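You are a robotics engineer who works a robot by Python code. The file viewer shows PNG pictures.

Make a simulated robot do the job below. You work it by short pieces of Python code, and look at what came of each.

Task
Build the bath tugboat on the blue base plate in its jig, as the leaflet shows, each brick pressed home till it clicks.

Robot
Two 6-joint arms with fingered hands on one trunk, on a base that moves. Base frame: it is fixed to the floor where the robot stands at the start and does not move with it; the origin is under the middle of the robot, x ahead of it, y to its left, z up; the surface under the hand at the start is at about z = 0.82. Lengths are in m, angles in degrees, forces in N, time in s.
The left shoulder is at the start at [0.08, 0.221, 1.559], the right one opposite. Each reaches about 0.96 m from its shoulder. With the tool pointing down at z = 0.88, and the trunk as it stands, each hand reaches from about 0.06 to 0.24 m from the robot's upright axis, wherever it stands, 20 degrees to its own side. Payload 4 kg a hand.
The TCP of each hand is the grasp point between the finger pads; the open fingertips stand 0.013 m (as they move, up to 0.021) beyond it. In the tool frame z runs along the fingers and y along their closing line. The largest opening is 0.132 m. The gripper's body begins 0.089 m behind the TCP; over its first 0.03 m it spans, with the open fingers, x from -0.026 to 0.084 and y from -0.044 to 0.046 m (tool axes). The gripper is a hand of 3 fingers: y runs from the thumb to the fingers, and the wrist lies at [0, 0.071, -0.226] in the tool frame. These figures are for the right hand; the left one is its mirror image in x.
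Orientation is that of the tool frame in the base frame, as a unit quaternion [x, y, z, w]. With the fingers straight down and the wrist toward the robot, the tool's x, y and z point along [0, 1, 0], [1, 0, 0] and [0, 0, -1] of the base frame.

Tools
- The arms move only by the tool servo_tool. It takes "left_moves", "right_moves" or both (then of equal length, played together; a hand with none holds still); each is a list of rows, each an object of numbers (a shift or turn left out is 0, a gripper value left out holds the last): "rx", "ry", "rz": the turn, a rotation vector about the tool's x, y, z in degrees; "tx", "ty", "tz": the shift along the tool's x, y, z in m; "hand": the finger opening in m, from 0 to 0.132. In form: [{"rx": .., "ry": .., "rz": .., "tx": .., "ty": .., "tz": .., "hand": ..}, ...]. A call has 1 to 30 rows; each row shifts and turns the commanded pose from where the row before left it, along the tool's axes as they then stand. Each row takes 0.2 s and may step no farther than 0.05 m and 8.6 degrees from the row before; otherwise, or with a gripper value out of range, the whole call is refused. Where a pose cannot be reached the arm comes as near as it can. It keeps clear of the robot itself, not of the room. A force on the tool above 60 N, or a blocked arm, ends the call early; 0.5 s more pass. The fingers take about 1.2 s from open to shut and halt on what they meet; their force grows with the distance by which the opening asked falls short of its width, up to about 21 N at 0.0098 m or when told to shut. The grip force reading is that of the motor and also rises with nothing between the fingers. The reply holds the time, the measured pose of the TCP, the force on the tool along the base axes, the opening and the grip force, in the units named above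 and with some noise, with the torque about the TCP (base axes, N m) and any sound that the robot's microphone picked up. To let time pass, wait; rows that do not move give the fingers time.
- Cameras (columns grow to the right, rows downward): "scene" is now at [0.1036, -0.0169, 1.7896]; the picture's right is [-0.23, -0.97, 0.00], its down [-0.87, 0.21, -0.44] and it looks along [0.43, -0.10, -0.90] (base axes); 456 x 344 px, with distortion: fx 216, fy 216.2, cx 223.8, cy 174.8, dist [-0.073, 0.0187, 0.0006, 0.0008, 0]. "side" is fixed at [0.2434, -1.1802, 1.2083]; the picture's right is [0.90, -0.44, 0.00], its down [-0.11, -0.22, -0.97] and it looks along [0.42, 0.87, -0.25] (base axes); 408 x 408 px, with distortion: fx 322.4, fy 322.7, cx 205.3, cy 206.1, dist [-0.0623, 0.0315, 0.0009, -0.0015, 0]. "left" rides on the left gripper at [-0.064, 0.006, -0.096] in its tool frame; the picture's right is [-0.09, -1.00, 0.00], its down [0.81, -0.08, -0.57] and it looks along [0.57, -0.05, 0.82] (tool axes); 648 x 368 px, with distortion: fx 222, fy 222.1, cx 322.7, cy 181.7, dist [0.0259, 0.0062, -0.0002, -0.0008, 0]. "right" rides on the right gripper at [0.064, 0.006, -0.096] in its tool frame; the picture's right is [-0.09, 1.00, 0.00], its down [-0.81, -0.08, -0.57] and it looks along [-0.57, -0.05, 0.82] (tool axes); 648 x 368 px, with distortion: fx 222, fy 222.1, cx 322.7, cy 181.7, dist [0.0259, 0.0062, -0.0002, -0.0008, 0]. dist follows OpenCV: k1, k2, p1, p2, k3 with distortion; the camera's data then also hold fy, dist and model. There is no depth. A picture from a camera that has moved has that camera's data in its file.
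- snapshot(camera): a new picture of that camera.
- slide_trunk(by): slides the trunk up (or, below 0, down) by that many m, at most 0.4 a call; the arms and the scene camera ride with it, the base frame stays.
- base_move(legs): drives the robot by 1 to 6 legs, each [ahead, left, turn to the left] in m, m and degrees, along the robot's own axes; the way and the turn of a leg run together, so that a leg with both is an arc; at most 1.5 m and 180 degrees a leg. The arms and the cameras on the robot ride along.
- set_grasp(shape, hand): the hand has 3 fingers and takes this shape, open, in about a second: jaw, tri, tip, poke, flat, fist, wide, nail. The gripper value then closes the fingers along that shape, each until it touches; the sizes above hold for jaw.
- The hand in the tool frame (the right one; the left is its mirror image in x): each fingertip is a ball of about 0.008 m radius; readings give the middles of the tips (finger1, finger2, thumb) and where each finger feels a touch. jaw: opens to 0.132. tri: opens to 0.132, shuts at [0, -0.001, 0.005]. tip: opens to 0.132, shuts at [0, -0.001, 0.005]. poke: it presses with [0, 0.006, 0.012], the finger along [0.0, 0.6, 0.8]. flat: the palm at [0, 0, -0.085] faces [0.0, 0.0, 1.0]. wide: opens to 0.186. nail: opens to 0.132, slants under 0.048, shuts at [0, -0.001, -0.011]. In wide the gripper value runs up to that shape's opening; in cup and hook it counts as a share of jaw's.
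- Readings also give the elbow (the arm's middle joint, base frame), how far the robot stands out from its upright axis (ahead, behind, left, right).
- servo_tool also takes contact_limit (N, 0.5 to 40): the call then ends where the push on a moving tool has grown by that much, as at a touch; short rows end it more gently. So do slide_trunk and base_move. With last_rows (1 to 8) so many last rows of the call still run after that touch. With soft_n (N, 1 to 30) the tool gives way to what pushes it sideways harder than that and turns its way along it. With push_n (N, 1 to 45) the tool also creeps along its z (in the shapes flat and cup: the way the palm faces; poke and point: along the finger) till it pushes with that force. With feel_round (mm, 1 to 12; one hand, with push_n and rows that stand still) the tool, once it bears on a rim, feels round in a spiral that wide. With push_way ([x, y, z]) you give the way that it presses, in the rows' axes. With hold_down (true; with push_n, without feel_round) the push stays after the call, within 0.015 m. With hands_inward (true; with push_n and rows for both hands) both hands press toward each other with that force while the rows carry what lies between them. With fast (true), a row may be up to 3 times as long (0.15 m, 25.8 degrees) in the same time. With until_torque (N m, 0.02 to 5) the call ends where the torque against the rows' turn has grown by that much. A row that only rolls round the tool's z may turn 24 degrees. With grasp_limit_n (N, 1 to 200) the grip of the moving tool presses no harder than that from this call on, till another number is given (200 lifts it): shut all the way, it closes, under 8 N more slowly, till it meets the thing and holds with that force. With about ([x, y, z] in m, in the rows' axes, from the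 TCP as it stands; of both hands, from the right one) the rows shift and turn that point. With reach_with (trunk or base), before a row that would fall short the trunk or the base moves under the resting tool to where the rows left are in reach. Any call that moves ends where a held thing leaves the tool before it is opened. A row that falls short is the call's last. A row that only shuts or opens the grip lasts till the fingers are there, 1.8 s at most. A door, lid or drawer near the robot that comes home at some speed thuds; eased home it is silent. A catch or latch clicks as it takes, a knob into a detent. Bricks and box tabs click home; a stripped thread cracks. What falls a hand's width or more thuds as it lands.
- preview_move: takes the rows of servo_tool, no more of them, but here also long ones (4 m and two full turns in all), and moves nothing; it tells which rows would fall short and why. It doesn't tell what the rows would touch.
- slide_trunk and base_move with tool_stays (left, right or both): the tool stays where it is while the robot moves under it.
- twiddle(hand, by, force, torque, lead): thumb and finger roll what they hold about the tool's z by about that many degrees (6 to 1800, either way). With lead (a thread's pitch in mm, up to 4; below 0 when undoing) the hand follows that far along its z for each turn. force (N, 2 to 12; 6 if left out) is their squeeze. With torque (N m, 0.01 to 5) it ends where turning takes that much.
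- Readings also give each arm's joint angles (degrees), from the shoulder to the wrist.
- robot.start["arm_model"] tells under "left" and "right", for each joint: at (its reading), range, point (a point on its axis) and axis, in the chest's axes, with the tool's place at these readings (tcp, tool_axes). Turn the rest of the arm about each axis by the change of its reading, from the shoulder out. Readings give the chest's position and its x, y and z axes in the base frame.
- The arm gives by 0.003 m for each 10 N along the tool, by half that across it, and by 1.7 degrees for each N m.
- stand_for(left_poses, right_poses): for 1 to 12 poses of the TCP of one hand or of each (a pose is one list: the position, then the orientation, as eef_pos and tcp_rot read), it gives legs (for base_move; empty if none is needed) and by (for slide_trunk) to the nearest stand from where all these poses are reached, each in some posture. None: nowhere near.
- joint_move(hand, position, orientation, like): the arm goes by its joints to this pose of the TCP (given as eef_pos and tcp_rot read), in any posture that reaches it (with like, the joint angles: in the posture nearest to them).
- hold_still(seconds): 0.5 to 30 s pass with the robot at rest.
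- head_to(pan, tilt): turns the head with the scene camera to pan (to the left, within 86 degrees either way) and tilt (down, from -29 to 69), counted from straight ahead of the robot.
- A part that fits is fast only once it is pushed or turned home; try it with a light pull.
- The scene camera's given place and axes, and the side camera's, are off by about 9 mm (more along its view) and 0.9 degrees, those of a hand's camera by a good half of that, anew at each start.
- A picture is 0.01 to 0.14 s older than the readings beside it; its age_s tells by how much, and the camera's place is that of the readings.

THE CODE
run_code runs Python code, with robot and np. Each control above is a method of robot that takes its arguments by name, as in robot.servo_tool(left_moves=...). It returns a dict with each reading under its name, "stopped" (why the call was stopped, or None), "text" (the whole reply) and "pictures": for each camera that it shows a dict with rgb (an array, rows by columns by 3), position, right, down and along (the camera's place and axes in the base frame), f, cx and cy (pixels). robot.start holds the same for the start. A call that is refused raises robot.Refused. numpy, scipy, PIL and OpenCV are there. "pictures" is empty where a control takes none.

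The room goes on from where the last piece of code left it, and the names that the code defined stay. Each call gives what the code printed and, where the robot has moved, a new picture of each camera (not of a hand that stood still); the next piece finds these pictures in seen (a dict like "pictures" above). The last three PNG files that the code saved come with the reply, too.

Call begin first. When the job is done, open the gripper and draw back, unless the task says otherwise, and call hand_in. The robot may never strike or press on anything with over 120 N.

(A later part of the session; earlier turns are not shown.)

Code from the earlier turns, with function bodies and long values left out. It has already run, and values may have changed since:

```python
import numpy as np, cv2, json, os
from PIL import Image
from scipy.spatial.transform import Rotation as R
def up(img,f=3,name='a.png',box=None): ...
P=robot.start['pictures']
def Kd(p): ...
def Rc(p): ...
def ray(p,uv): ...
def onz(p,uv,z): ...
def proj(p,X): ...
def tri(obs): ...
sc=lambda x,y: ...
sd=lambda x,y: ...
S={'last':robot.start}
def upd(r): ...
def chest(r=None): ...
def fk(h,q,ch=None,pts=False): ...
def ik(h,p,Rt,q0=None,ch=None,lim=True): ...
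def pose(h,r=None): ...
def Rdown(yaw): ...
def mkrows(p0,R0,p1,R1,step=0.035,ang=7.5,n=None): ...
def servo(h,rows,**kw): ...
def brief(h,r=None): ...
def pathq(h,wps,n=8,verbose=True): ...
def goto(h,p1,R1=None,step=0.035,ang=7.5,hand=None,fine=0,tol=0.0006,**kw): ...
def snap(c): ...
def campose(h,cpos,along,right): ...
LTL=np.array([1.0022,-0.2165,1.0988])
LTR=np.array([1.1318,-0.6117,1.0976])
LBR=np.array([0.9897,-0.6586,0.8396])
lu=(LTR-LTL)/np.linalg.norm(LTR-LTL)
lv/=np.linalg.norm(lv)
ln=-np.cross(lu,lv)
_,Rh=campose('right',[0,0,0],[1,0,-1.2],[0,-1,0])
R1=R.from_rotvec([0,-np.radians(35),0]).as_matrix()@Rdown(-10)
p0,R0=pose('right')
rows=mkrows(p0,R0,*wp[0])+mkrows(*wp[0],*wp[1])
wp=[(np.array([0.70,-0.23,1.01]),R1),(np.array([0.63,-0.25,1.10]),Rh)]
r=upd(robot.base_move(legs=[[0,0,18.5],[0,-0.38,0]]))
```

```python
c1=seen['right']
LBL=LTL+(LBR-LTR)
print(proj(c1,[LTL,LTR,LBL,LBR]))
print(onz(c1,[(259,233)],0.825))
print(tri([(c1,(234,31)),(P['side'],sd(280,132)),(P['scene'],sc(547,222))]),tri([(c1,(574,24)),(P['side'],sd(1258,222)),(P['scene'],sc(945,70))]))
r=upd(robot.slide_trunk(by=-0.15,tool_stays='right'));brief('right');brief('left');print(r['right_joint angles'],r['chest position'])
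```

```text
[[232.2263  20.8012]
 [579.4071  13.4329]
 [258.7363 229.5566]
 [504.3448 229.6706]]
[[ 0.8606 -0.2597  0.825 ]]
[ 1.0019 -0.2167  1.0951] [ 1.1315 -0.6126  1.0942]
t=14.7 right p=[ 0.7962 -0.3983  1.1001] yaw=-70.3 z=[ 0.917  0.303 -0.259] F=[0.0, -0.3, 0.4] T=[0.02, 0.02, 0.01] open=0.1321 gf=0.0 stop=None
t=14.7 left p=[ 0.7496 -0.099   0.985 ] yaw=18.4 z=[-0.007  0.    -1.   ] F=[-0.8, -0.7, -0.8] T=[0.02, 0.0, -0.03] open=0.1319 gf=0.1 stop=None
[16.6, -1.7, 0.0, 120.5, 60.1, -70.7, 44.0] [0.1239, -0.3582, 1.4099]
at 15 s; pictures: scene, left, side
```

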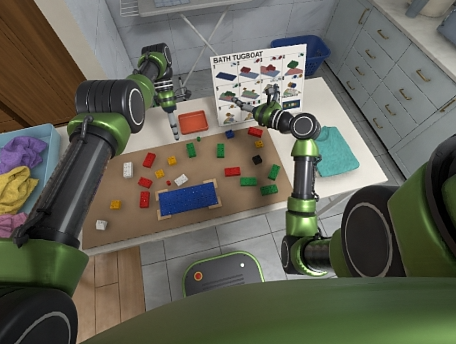

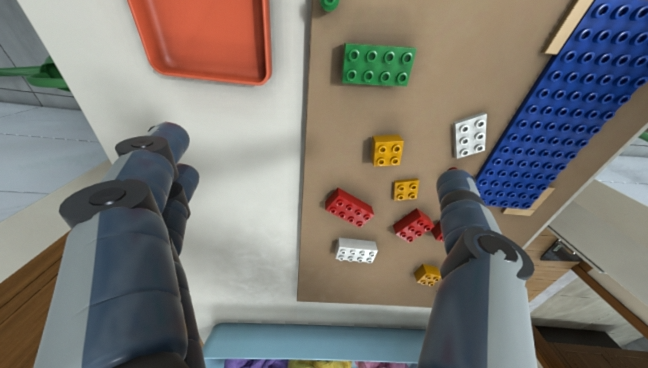

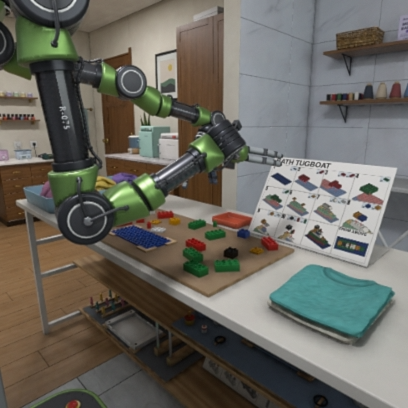

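```python
LTL=np.array([1.0035,-0.2167,1.0925])
def leafpose(s,t,d=0.155,pitch=20):
    c=LTL+lu*s+lv*t+ln*d
    al=-ln*np.cos(np.radians(pitch))+lv*np.sin(np.radians(pitch))
    p,Rt=campose('right',c,al,lu)
    tips=p+np.array([[0.02,0.074,0.013],[-0.02,0.074,0.013],[0,-0.075,0.013]])@Rt.T
    return p,Rt,((tips-LTL)@ln).min(),tips[:,2].min()
def avgsnap(c,n=3):
    ps=[snap(c) for i in range(n)];p=dict(ps[-1]);p['rgb']=np.mean([q['rgb'].astype(float) for q in ps],0).round().astype(np.uint8);return p
def rectify(p,o,a,b,w,h,res,interp=cv2.INTER_LANCZOS4):
    W,H=int(round(w/res)),int(round(h/res))
    gx,gy=np.meshgrid((np.arange(W)+.5)*res,(np.arange(H)+.5)*res)
    X=o+gx[...,None]*a+gy[...,None]*b
    uv=projf(p,X.reshape(-1,3)).reshape(H,W,2).astype(np.float32)
    return cv2.remap(p['rgb'],uv[...,0],uv[...,1],interp)
def projf(p,X):
    c=(np.asarray(X,float).reshape(-1,3)-p['position'])@Rc(p);z=np.maximum(c[:,2],1e-4);x=c[:,0]/z;y=c[:,1]/z
    k1,k2,p1,p2,k3=p['dist'];r2=x*x+y*y;f=1+k1*r2+k2*r2*r2
    return np.c_[p['f']*(x*f+2*p1*x*y+p2*(r2+2*x*x))+p['cx'],p['fy']*(y*f+p1*(r2+2*y*y)+2*p2*x*y)+p['cy']]
LV={}
for s in [0.058,0.158,0.258,0.358]:
    p,Rt,dm,zm=leafpose(s,0.08);print(p,dm,zm,ik('right',p,Rt))
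p,Rt,dm,zm=leafpose(0.158,0.08)
goto('right',p,Rt,contact_limit=5);brief('right');upd(robot.hold_still(seconds=0.5))
LV[(0,1)]=avgsnap('right')
Image.fromarray(rectify(LV[(0,1)],LTL+lv*0.02,lu,lv,0.31,0.12,0.0002)).save('a.png')
```

```text
[ 0.9292 -0.301   1.0143] 0.028788455714876867 0.998244425605559 (array([  5.6145,  17.7832,   0.    ,  80.9081,  63.3797, -52.1835,  29.7678]), np.float64(2.3715677831573738e-12))
[ 0.9603 -0.396   1.014 ] 0.028788455714876718 0.9979559012389844 (array([ 16.7865,  20.9777,   0.    ,  76.1814,  68.7683, -61.692 ,  22.7526]), np.float64(2.8807613479999966e-11))
[ 0.9915 -0.491   1.0137] 0.028788455714876943 0.9976673768724097 (array([ 26.8037,  27.5534,   0.    ,  65.9569,  72.7327, -69.9218,  15.3847]), np.float64(8.115964220734906e-13))
[ 1.0227 -0.586   1.0134] 0.02878845571487692 0.997378852505835 (array([ 35.3357,  38.7007,   0.    ,  47.0519,  75.6794, -76.0464,   5.165 ]), np.float64(1.1437944037500944e-13))
t=22.6 right p=[ 0.9586 -0.3955  1.0135] yaw=-70.4 z=[ 0.918  0.302 -0.256] F=[-0.7, 0.5, -0.4] T=[0.0, 0.01, 0.0] open=0.1321 gf=0.0 stop=None | right joints allow a turn about the tool's z of: [90.0, -240.0]
at 23 s; pictures: scene, right, side, a.png
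```

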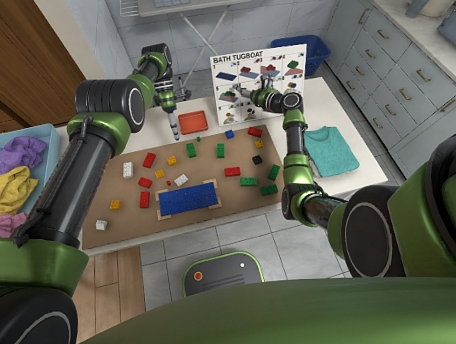

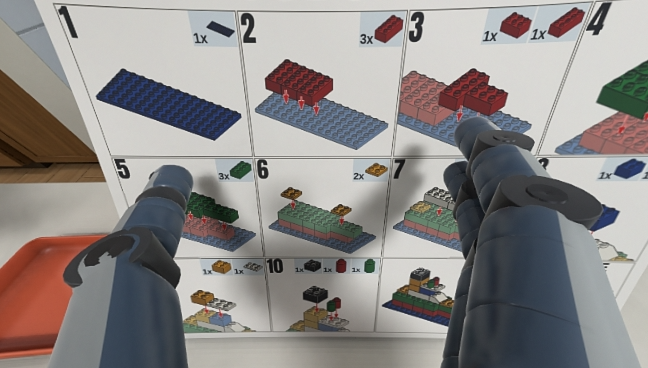

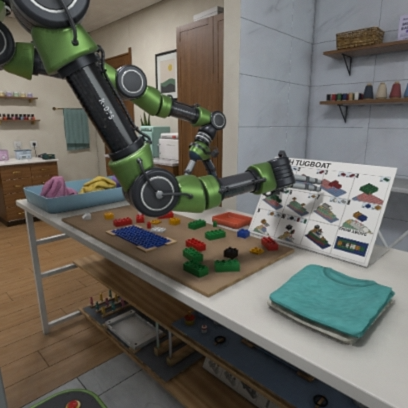

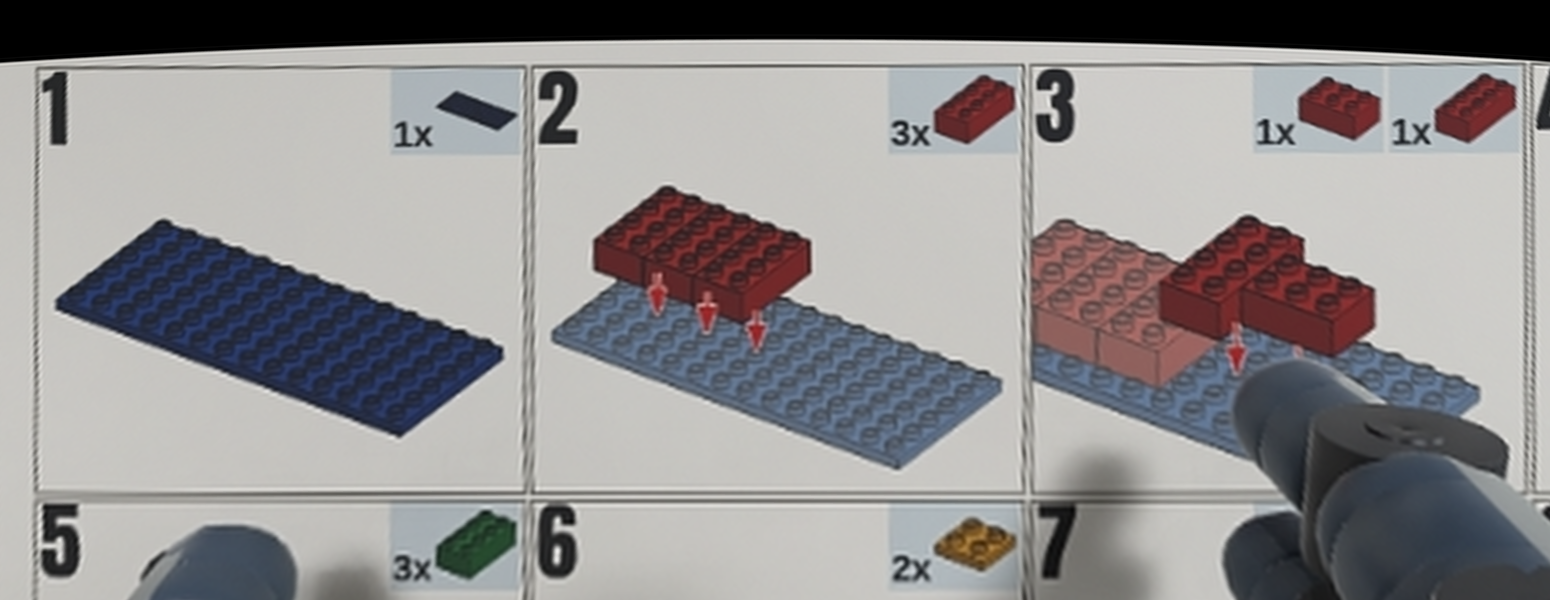

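```python
def look_leaf(key,s,t,**kw):
    p,Rt,dm,zm=leafpose(s,t,**kw)
    r=goto('right',p,Rt,step=0.02)
    upd(robot.hold_still(seconds=0.5))
    LV[key]=avgsnap('right');print(key,pose('right')[0],dm,zm,r['stopped'])
def cell(key,res=0.00012):
    i,j=key
    return rectify(LV[key],LTL+lu*(0.004+0.0997*j)+lv*(0.030+0.0865*i),lu,lv,0.106,0.093,res)
look_leaf((0,2),0.258,0.08);look_leaf((0,3),0.358,0.08)
for j in [3,2,1,0]: look_leaf((1,j),0.058+0.1*j,0.165)
Image.fromarray(np.hstack([cell((0,2)),cell((0,3))])).save('a.png')
Image.fromarray(np.hstack([cell((1,0)),cell((1,1))])).save('b.png')
Image.fromarray(np.hstack([cell((1,2)),cell((1,3))])).save('c.png')
```

```text
(0, 2) [ 0.9924 -0.4928  1.013 ] 0.028788455714876943 0.9976673768724097 None
(0, 3) [ 1.0224 -0.5858  1.0125] 0.02878845571487692 0.997378852505835 None
(1, 3) [ 0.9821 -0.5994  0.9404] 0.02878845571487701 0.9238515646155386 None
(1, 2) [ 0.9498 -0.5034  0.9417] 0.028788455714876926 0.9241400889821133 None
(1, 1) [ 0.9194 -0.4095  0.939 ] 0.028788455714876784 0.924428613348688 None
(1, 0) [ 0.8875 -0.3146  0.9412] 0.028788455714876836 0.9247171377152626 None
at 36 s; pictures: scene, right, side, a.png, b.png, c.png
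```

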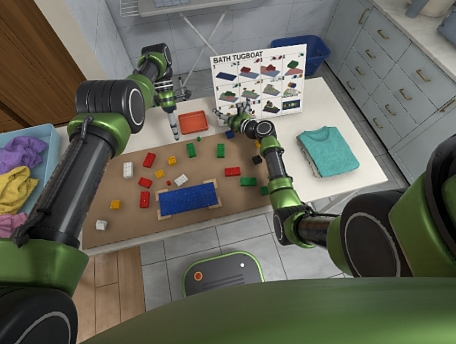

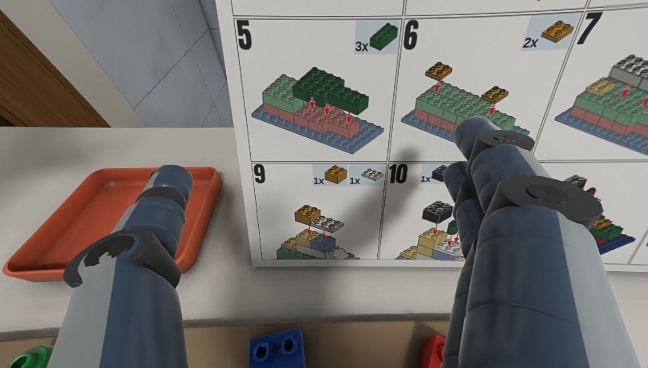

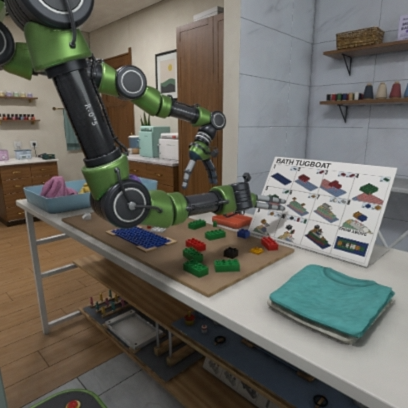

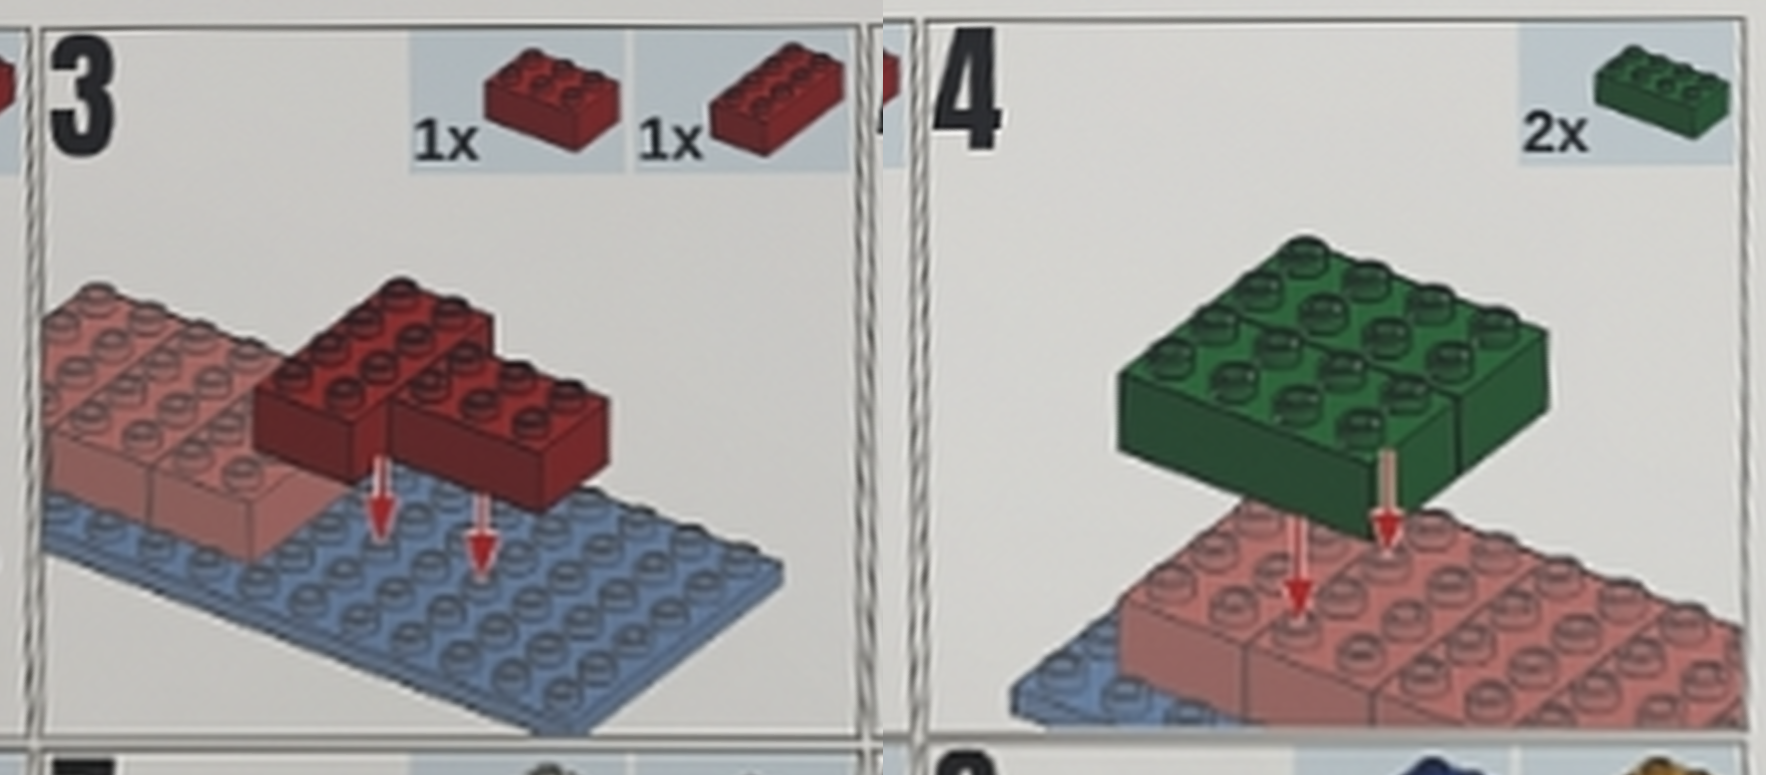

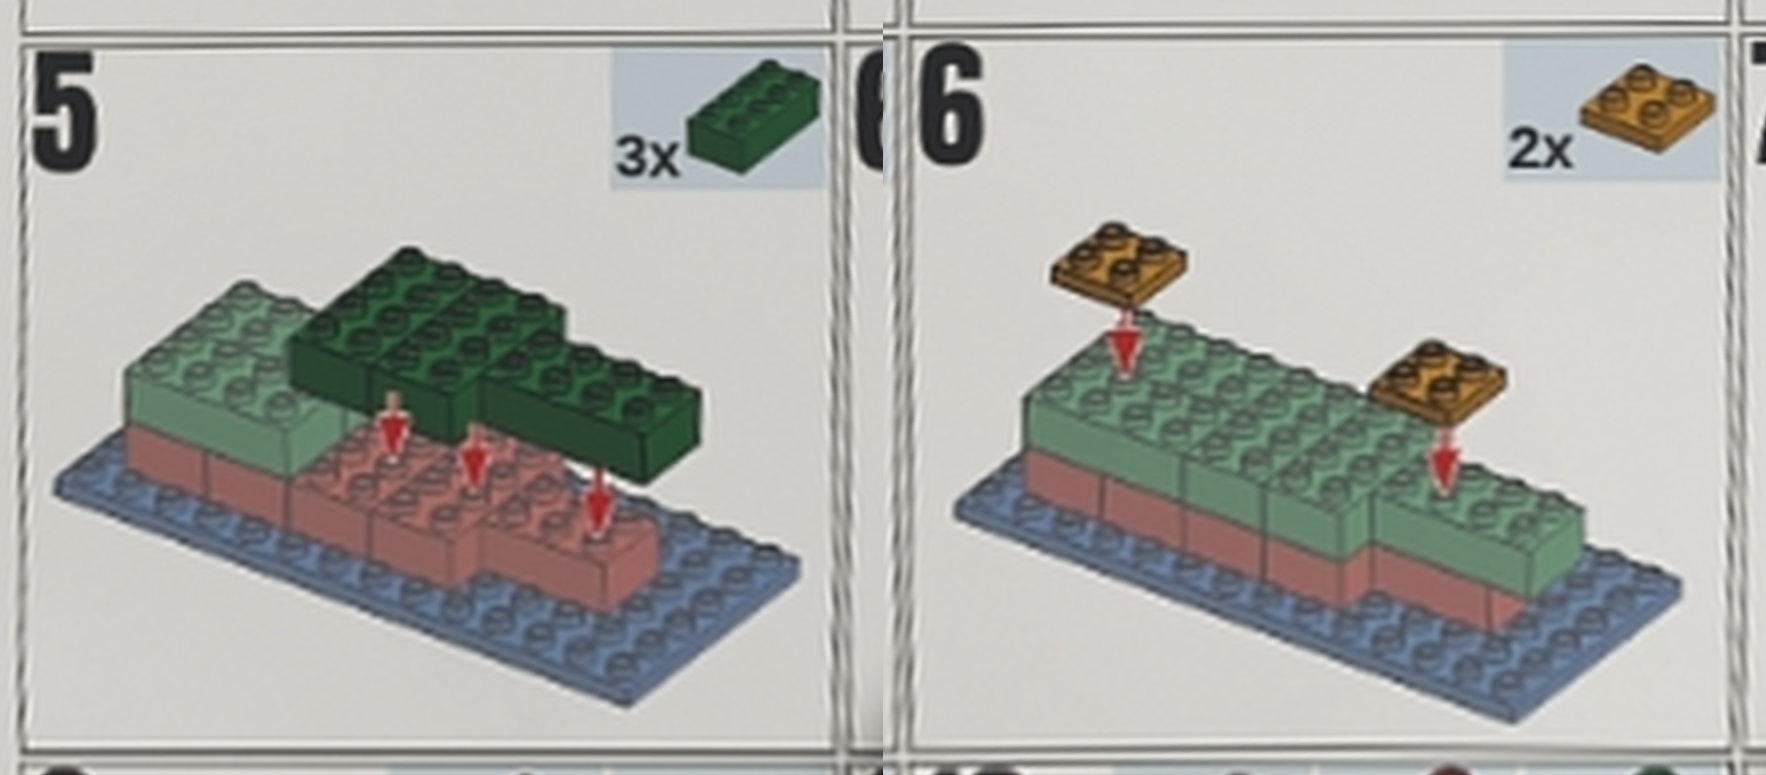

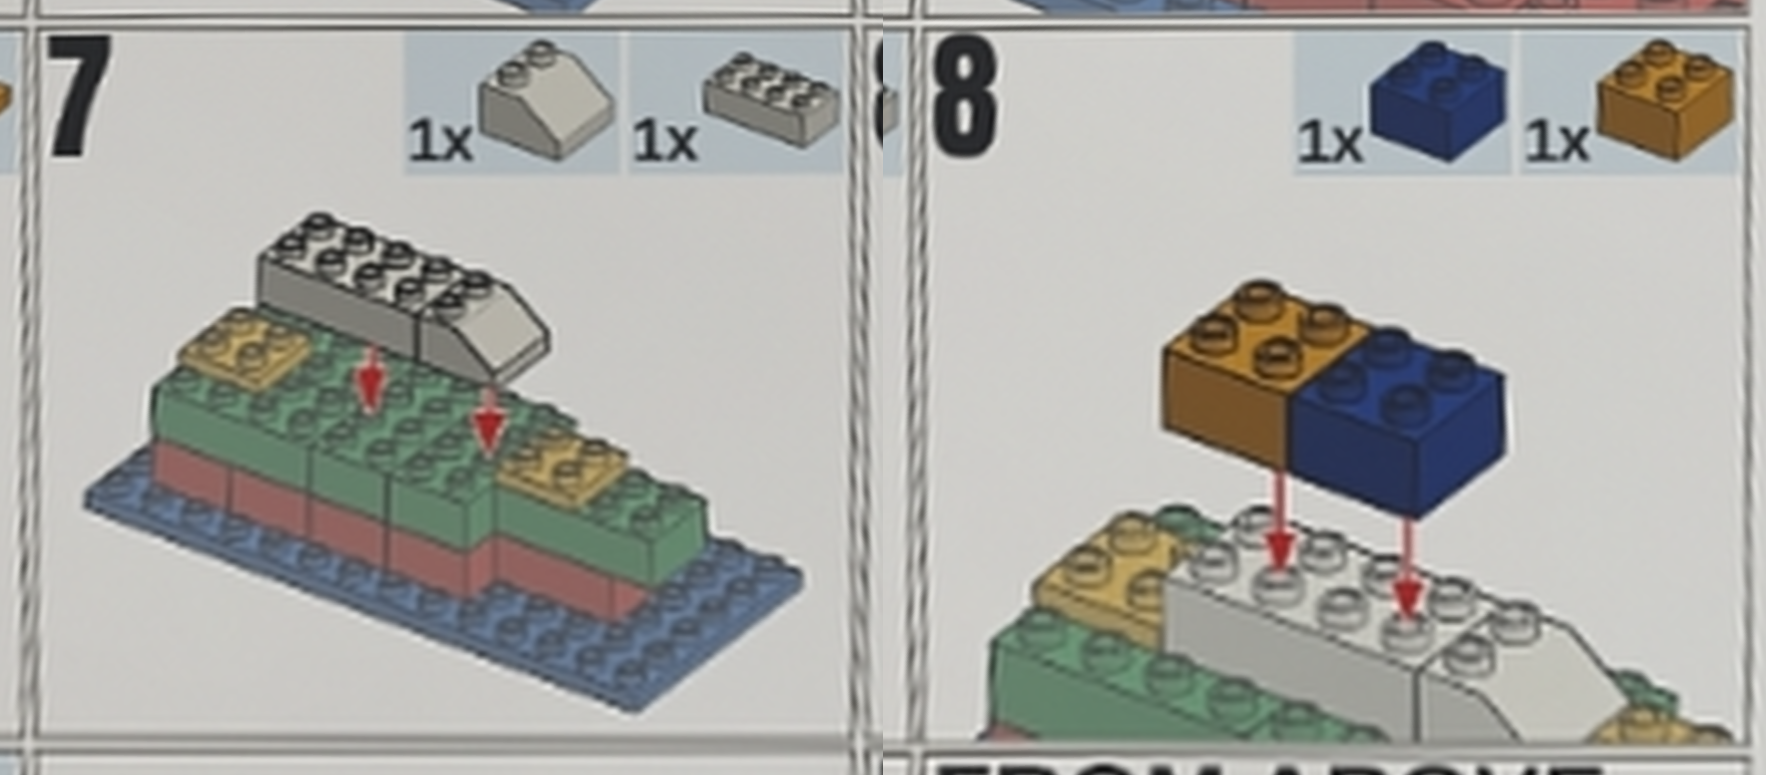

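```python
for j in [0,1,2,3]: look_leaf((2,j),0.058+0.1*j,0.212)
Image.fromarray(np.hstack([cell((2,0)),cell((2,1))])).save('a.png')
Image.fromarray(np.hstack([cell((2,2)),cell((2,3))])).save('b.png')
Image.fromarray(rectify(LV[(2,1)],LTL+lv*0.275,lu,lv,0.30,0.03,0.00017)).save('c.png')
```

```text
(2, 0) [ 0.8675 -0.3214  0.9016] 0.028788455714876877 0.8840608726465105 None
(2, 1) [ 0.8988 -0.4166  0.8982] 0.028788455714876808 0.8837723482799358 None
(2, 2) [ 0.9291 -0.512   0.9006] 0.028788455714876964 0.8834838239133611 None
(2, 3) [ 0.9563 -0.6052  0.8984] 0.028788455714877037 0.8831952995467864 None
at 44 s; pictures: scene, right, side, a.png, b.png, c.png
```

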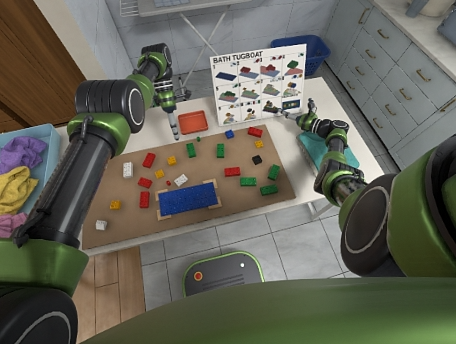

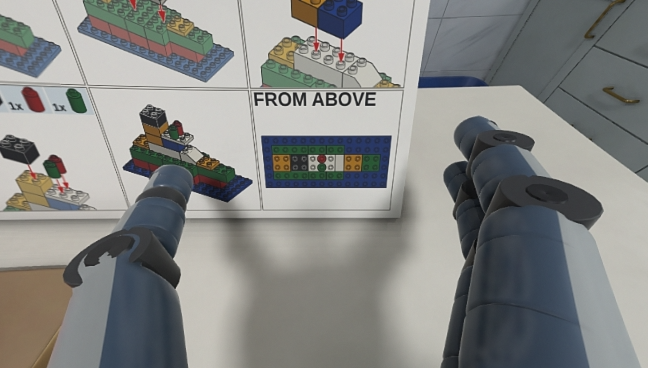

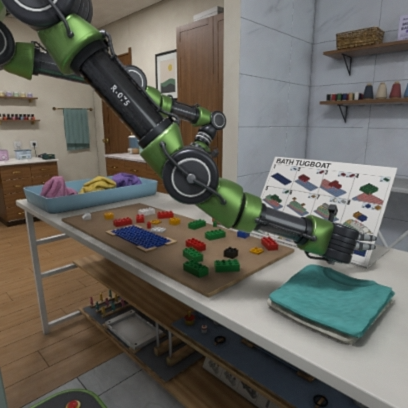

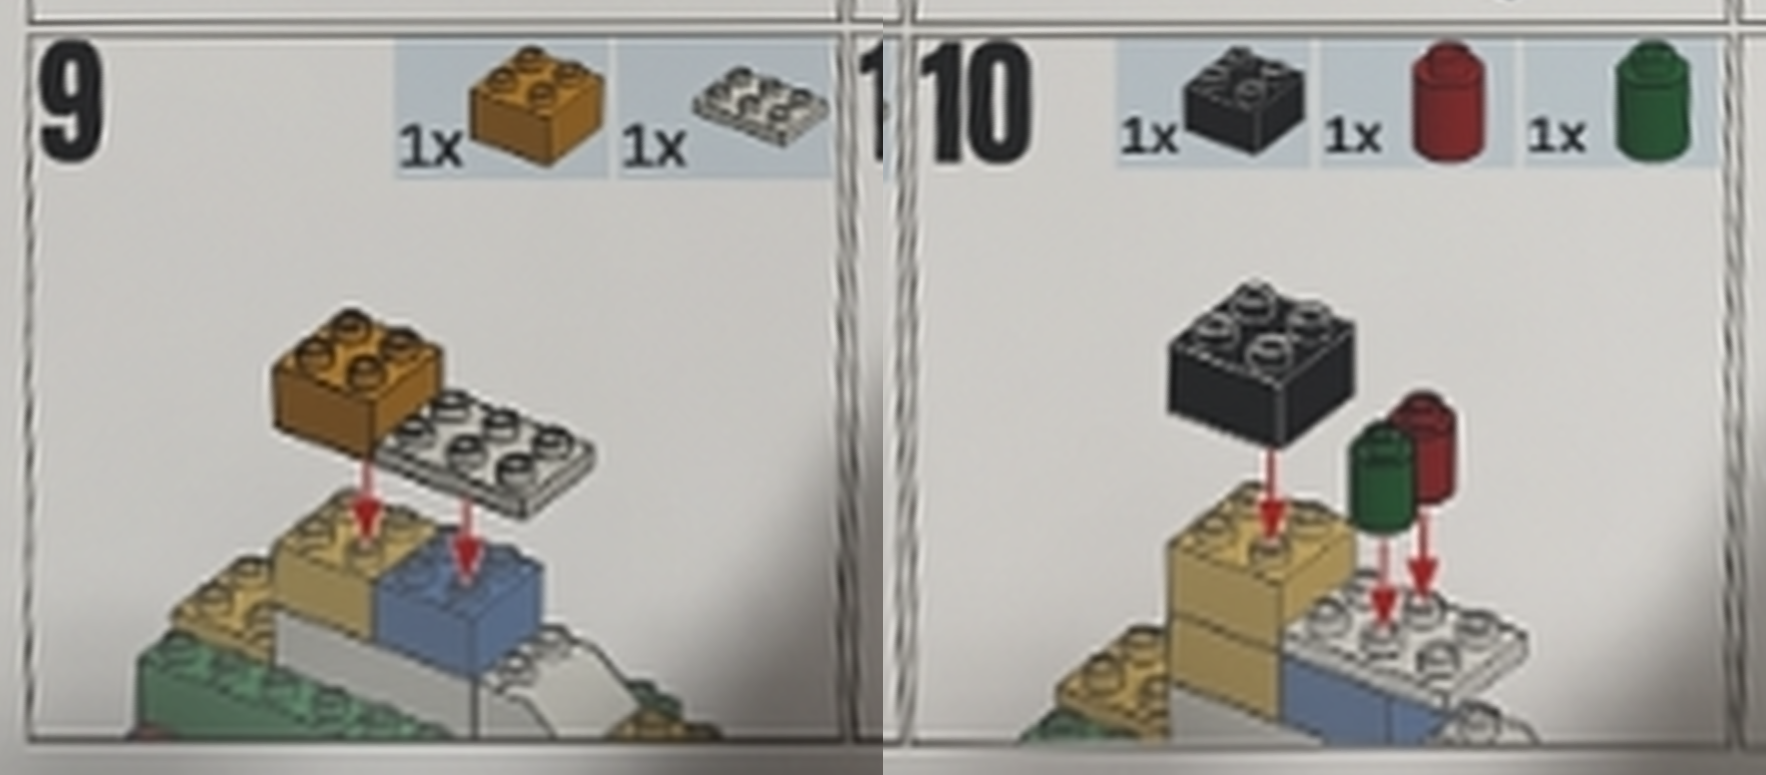

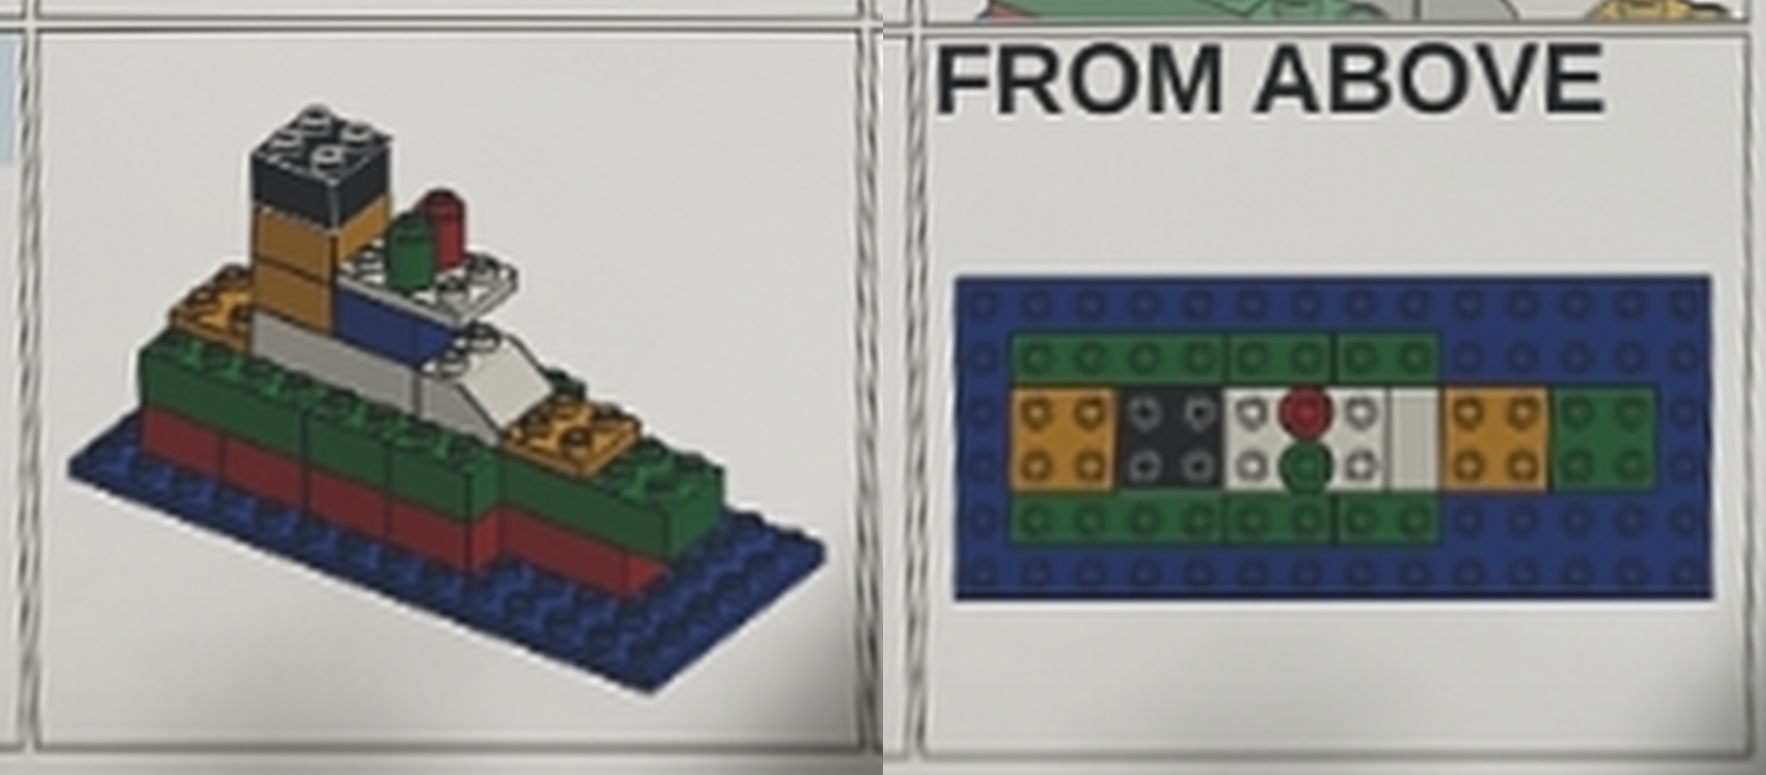

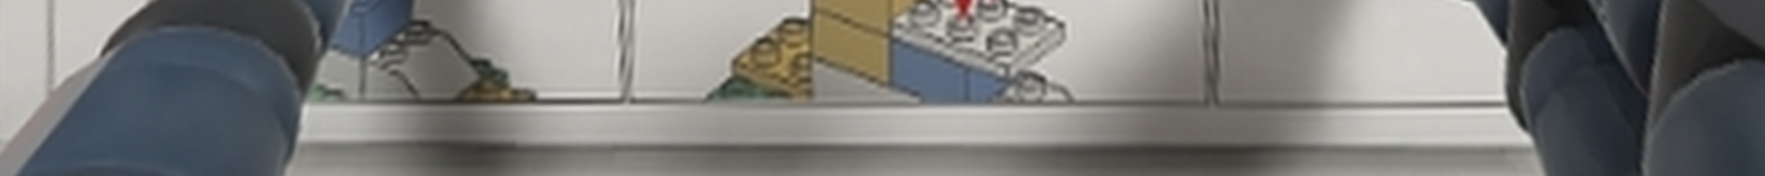

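```python
TH=np.radians(18.5);U=np.array([np.sin(TH),-np.cos(TH),0]);N=np.array([np.cos(TH),np.sin(TH),0]);Z=np.array([0,0,1.])
def W(u,n,z): return U*u+N*n+Z*z
def T(p): p=np.asarray(p);return np.array([p@U,p@N,p@Z]).T
def Rrel(y): return Rdown(y+18.5)
p,Rt=pose('right');print(T(p))
goto('right',p+W(0,-0.03,0.12),Rt);goto('right',W(0.85,0.62,1.08),Rt);brief('right')
upd(robot.hold_still(seconds=0.5))
sp=avgsnap('scene',4)
im=rectify(sp,W(-0.15,0.8,0.84),U,-N,1.0,0.55,0.0006)
for u in np.arange(-0.1,0.85,0.1):
    x=int((u+0.15)/0.0006);cv2.line(im,(x,0),(x,15),(255,0,0),1);cv2.putText(im,f'{u:.1f}',(x-12,30),0,0.5,(255,0,0),1)
for n in np.arange(0.3,0.8,0.1):
    y=int((0.8-n)/0.0006);cv2.line(im,(0,y),(15,y),(255,0,0),1);cv2.putText(im,f'{n:.1f}',(18,y+4),0,0.5,(255,0,0),1)
Image.fromarray(im).save('a.png')
```

```text
[0.8774 0.7148 0.8984]
t=46.5 right p=[ 0.8585 -0.6085  1.0801] yaw=-70.5 z=[ 0.918  0.301 -0.259] F=[0.0, 0.1, -0.3] T=[-0.02, 0.03, -0.01] open=0.1321 gf=0.0 stop=None | right joints allow a turn about the tool's z of: [130.0, -210.0]
at 47 s; pictures: scene, right, side, a.png
```

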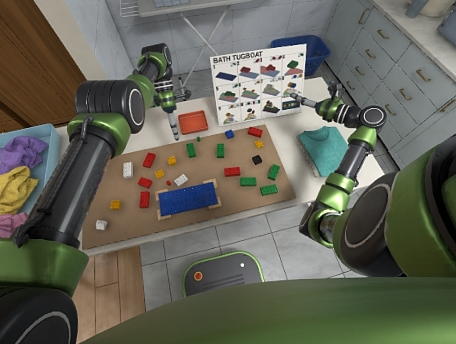

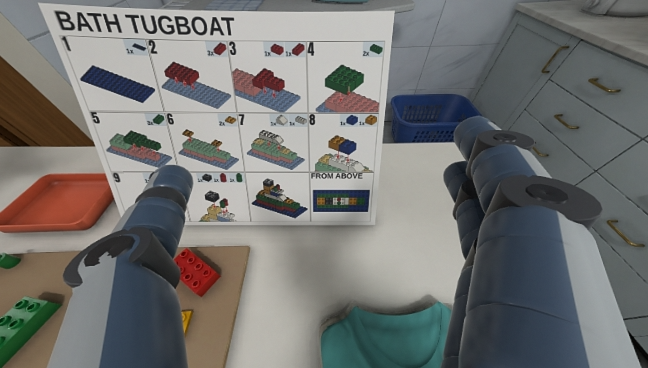

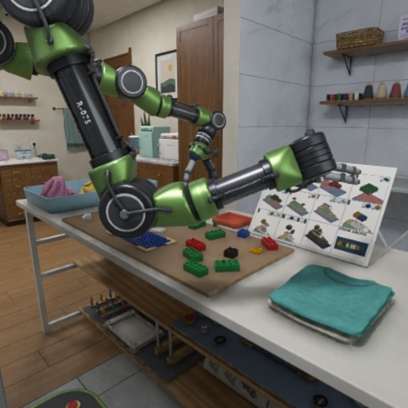

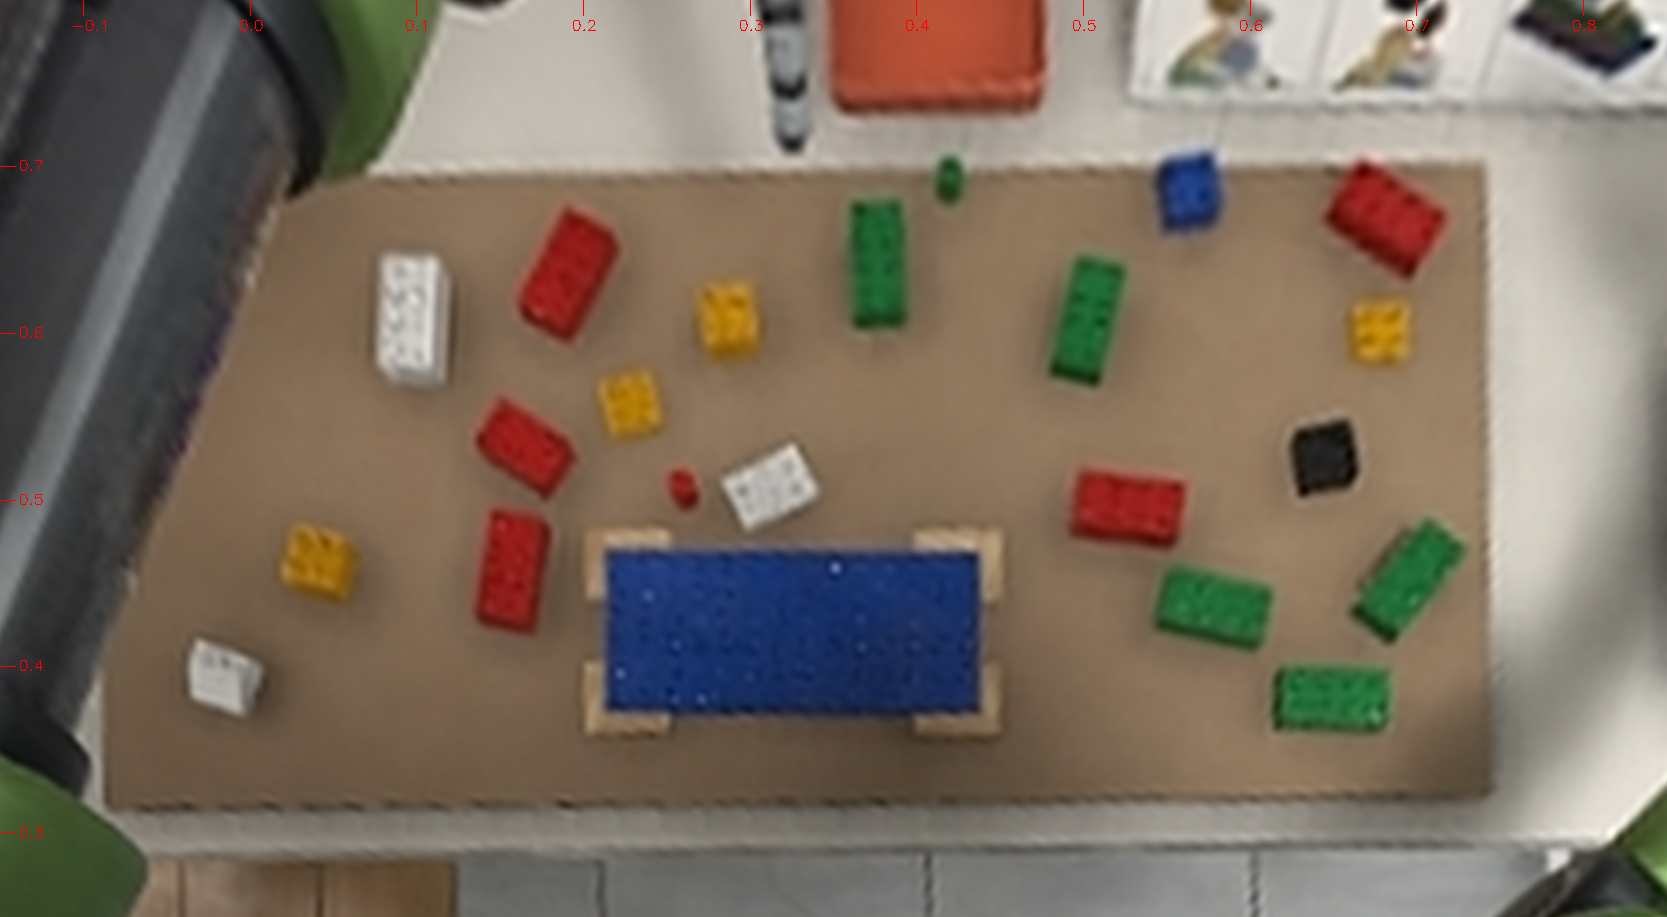

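```python
r=upd(robot.slide_trunk(by=0.15));print(r['chest position'],r['stopped'])
q=[22,5,0,115,0,-20,0]
p,Rt=fk('left',q);print(T(p),Rt[:,2],T(fk('left',q,pts=True)))
r=upd(robot.joint_move(hand='left',position=p.tolist(),orientation=R.from_matrix(Rt).as_quat().tolist(),like=q));brief('left');print(r['left_joint angles'],r['stands out'])
for yr in [90,120,150,180]:
    for z in [0.85,0.95,1.0]:
        print(yr,z,ik('right',W(0.325,0.42,z),Rrel(yr),[-30,0,0,80,-30,-60,-120]))
```

```text
[0.1245, -0.3594, 1.5577] None
[-0.0583  0.6217  1.454 ] [0.4899 0.4149 0.7667] [[ 0.159   0.0786  1.6616]
 [ 0.159   0.0787  1.558 ]
 [ 0.1324  0.1443  1.1878]
 [ 0.0903  0.25    1.2098]
 [ 0.0156  0.4368  1.3263]
 [-0.01    0.5009  1.3386]]
Traceback (most recent call last):
  File "code16", line 5, in <module>
    r=upd(robot.joint_move(hand='left',position=p.tolist(),orientation=R.from_matrix(Rt).as_quat().tolist(),like=q));brief('left');print(r['left_joint angles'],r['stands out'])
          ~~~~~~~~~~~~~~~~^^^^^^^^^^^^^^^^^^^^^^^^^^^^^^^^^^^^^^^^^^^^^^^^^^^^^^^^^^^^^^^^^^^^^^^^^^^^^^^^^^^^^^^^^
Refused: it found no way there; nothing moved
at 49 s; pictures: scene, right, left, side
```

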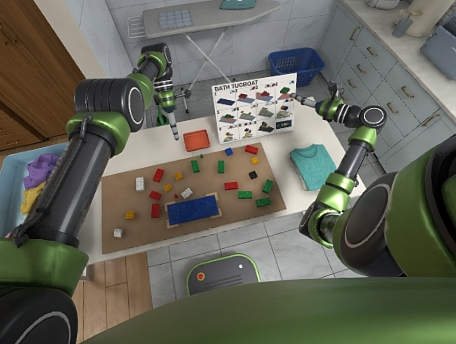

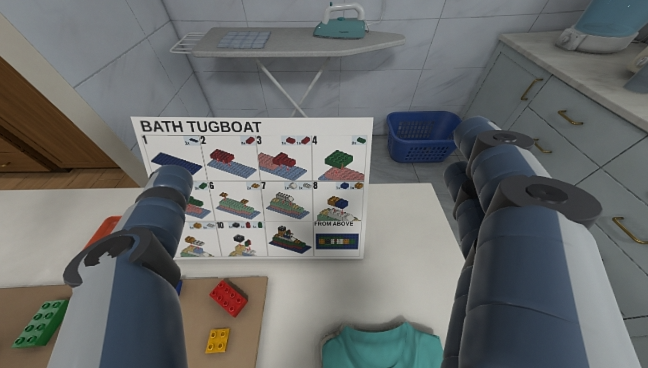

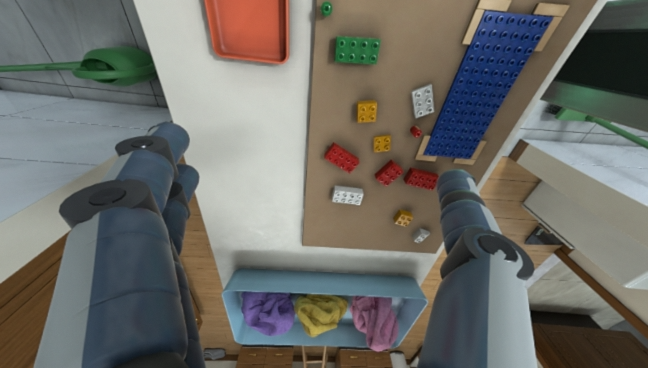

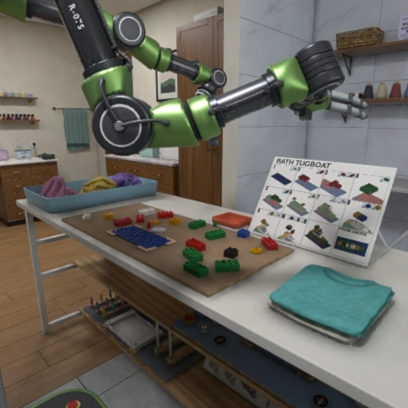

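```python
def jrows(h,qs,step=0.035,ang=7.0):
    q0=np.array(S['last'][h+'_joint angles'],float)
    p0,R0=pose(h);pf,Rf=fk(h,q0);off=p0-pf
    rows=[];pts=[]
    for q1 in qs:
        q1=np.array(q1,float);M=200
        for k in range(1,M+1):
            p,Rt=fk(h,q0+(q1-q0)*k/M);p=p+off
            if np.linalg.norm(p-p0)>step or np.degrees(R.from_matrix(R0.T@Rt).magnitude())>ang or k==M:
                rows+=mkrows(p0,R0,p,Rt,0.049,8.5);p0,R0=p,Rt;pts.append(T(p))
        q0=q1
    return rows,np.array(pts)
def runrows(h,rows,**kw):
    while rows:
        r=servo(h,rows[:30],**kw);rows=rows[30:]
        if r['stopped']: print('STOP',r['stopped']);break
    return r
rows,pts=jrows('left',[[25,5,0,110,0,-70,0]]);print(len(rows),pts.round(2))
print(robot.preview_move(left_moves=rows[:30])['text'])
for yr in [90,120,150,180]:
    for z in [0.85,0.95,1.0]:
        print(yr,z,ik('right',W(0.325,0.42,z),Rrel(yr),[-30,0,0,80,-30,-60,-120]))
```

```text
16 [[ 0.31  0.71  1.12]
 [ 0.29  0.73  1.1 ]
 [ 0.26  0.75  1.09]
 [ 0.23  0.77  1.08]
 [ 0.19  0.78  1.07]
 [ 0.16  0.79  1.07]
 [ 0.12  0.79  1.07]
 [ 0.09  0.79  1.07]
 [ 0.05  0.78  1.08]
 [ 0.02  0.77  1.09]
 [-0.01  0.75  1.11]
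 [-0.03  0.73  1.12]
 [-0.06  0.71  1.14]
 [-0.07  0.69  1.16]
 [-0.09  0.66  1.19]
 [-0.1   0.64  1.21]]
every row is in reach
left fingertips at the last pose, as now bent (base frame): [[0.59, 0.298, 1.28], [0.574, 0.316, 1.28], [0.572, 0.297, 1.132]]
90 0.85 (array([ -45.4741,   22.2741,    0.    ,   48.2345,  -27.3587, -100.1181,  -42.3775]), np.float64(1.6571058009286948e-13))
90 0.95 (array([ -45.144 ,   15.9123,    0.    ,   74.2779,  -30.5578, -115.    ,  -53.0863]), np.float64(10.658978609749086))
90 1.0 (array([ -44.4334,   12.2713,    0.    ,   85.9711,  -32.3976, -115.    ,  -58.9797]), np.float64(37.7620497322491))
120 0.85 (array([-47.795 ,  15.6734,   0.    ,  58.1577, -37.8025, -88.508 , -66.3515]), np.float64(7.412519280636077e-12))
120 0.95 (array([ -47.7964,   11.5827,    0.    ,   80.9576,  -39.0054, -103.2203,  -78.0038]), np.float64(3.5776369865958017e-13))
120 1.0 (array([ -47.7971,   11.639 ,    0.    ,   89.215 ,  -40.5753, -109.6135,  -83.548 ]), np.float64(1.6515303793413283e-12))
150 0.85 (array([-48.021 ,   8.9658,   0.    ,  67.3193, -41.414 , -71.7735, -90.3083]), np.float64(2.6058151834790314e-13))
150 0.95 (array([ -48.0222,    5.7607,    0.    ,   88.3774,  -39.0702,  -85.4498, -102.047 ]), np.float64(5.262255518993728e-13))
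150 1.0 (array([ -48.0228,    6.0279,    0.    ,   96.3872,  -38.9483,  -91.8858, -107.2559]), np.float64(6.25203152418753e-12))
180 0.85 (array([ -45.543 ,    3.55  ,    0.    ,   74.0497,  -35.0545,  -52.7571, -119.2041]), np.float64(5.29986410749441e-13))
180 0.95 (array([ -45.5449,    0.777 ,    0.    ,   94.2225,  -29.6611,  -67.5041, -129.9179]), np.float64(3.637113622691414e-13))
180 1.0 (array([ -45.5458,    1.1567,    0.    ,  102.1354,  -28.2855,  -74.7624, -134.1602]), np.float64(4.372826446811894e-13))
at 49 s; pictures: scene, side
```

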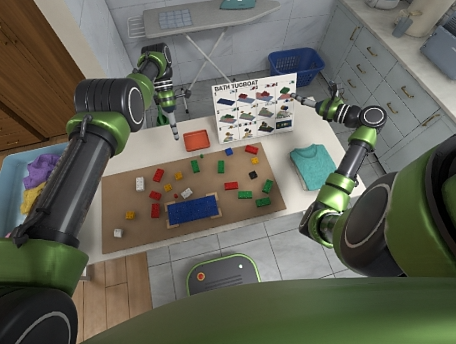

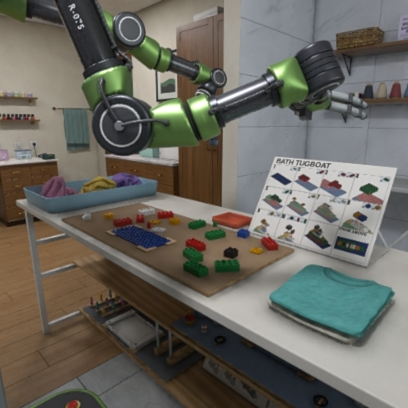

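```python
runrows('left',rows);brief('left');print(S['last']['left_joint angles'])
q,e=ik('right',W(0.42,0.42,1.0),Rrel(180),[-30,0,0,80,-30,-60,-120]);print(q,e,S['last']['right_joint angles'])
rows,pts=jrows('right',[[0,-5,0,110,30,-75,-20],q]);print(len(rows),pts.round(2))
```

```text
t=53.8 left p=[0.5742 0.2994 1.207 ] yaw=44.8 z=[ 0.727  0.68  -0.091] F=[0.9, -0.2, 0.7] T=[-0.01, 0.03, 0.0] open=0.1319 gf=0.1 stop=None | left joints allow a turn about the tool's z of: [170.0, -170.0]
[25.4, 5.0, 0.0, 110.0, 0.7, -70.2, -0.6]
[ -33.4144   -7.9566    0.      111.3512  -21.9517  -69.8616 -145.4115] 5.334262359691957e-13 [44.4, 13.2, 0.0, 98.9, 74.9, -91.6, 28.3]
35 [[0.82 0.63 1.22]
 [0.78 0.64 1.21]
 [0.75 0.65 1.2 ]
 [0.72 0.65 1.19]
 [0.68 0.65 1.18]
 [0.65 0.65 1.17]
 [0.61 0.65 1.16]
 [0.58 0.64 1.15]
 [0.55 0.63 1.14]
 [0.52 0.62 1.14]
 [0.49 0.61 1.13]
 [0.48 0.6  1.13]
 [0.46 0.59 1.12]
 [0.45 0.59 1.12]
 [0.44 0.58 1.12]
 [0.42 0.57 1.11]
 [0.41 0.56 1.1 ]
 [0.4  0.55 1.1 ]
 [0.39 0.54 1.09]
 [0.38 0.53 1.08]
 [0.38 0.51 1.07]
 [0.37 0.5  1.07]
 [0.37 0.49 1.06]
 [0.37 0.48 1.05]
 [0.37 0.47 1.04]
 [0.37 0.46 1.03]
 [0.37 0.45 1.02]
 [0.38 0.45 1.02]
 [0.38 0.44 1.01]
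 [0.39 0.44 1.01]
 [0.39 0.43 1.  ]
 [0.4  0.43 1.  ]
 [0.41 0.43 1.  ]
 [0.42 0.43 1.  ]
 [0.42 0.43 1.  ]]
at 54 s; pictures: scene, left, side
```

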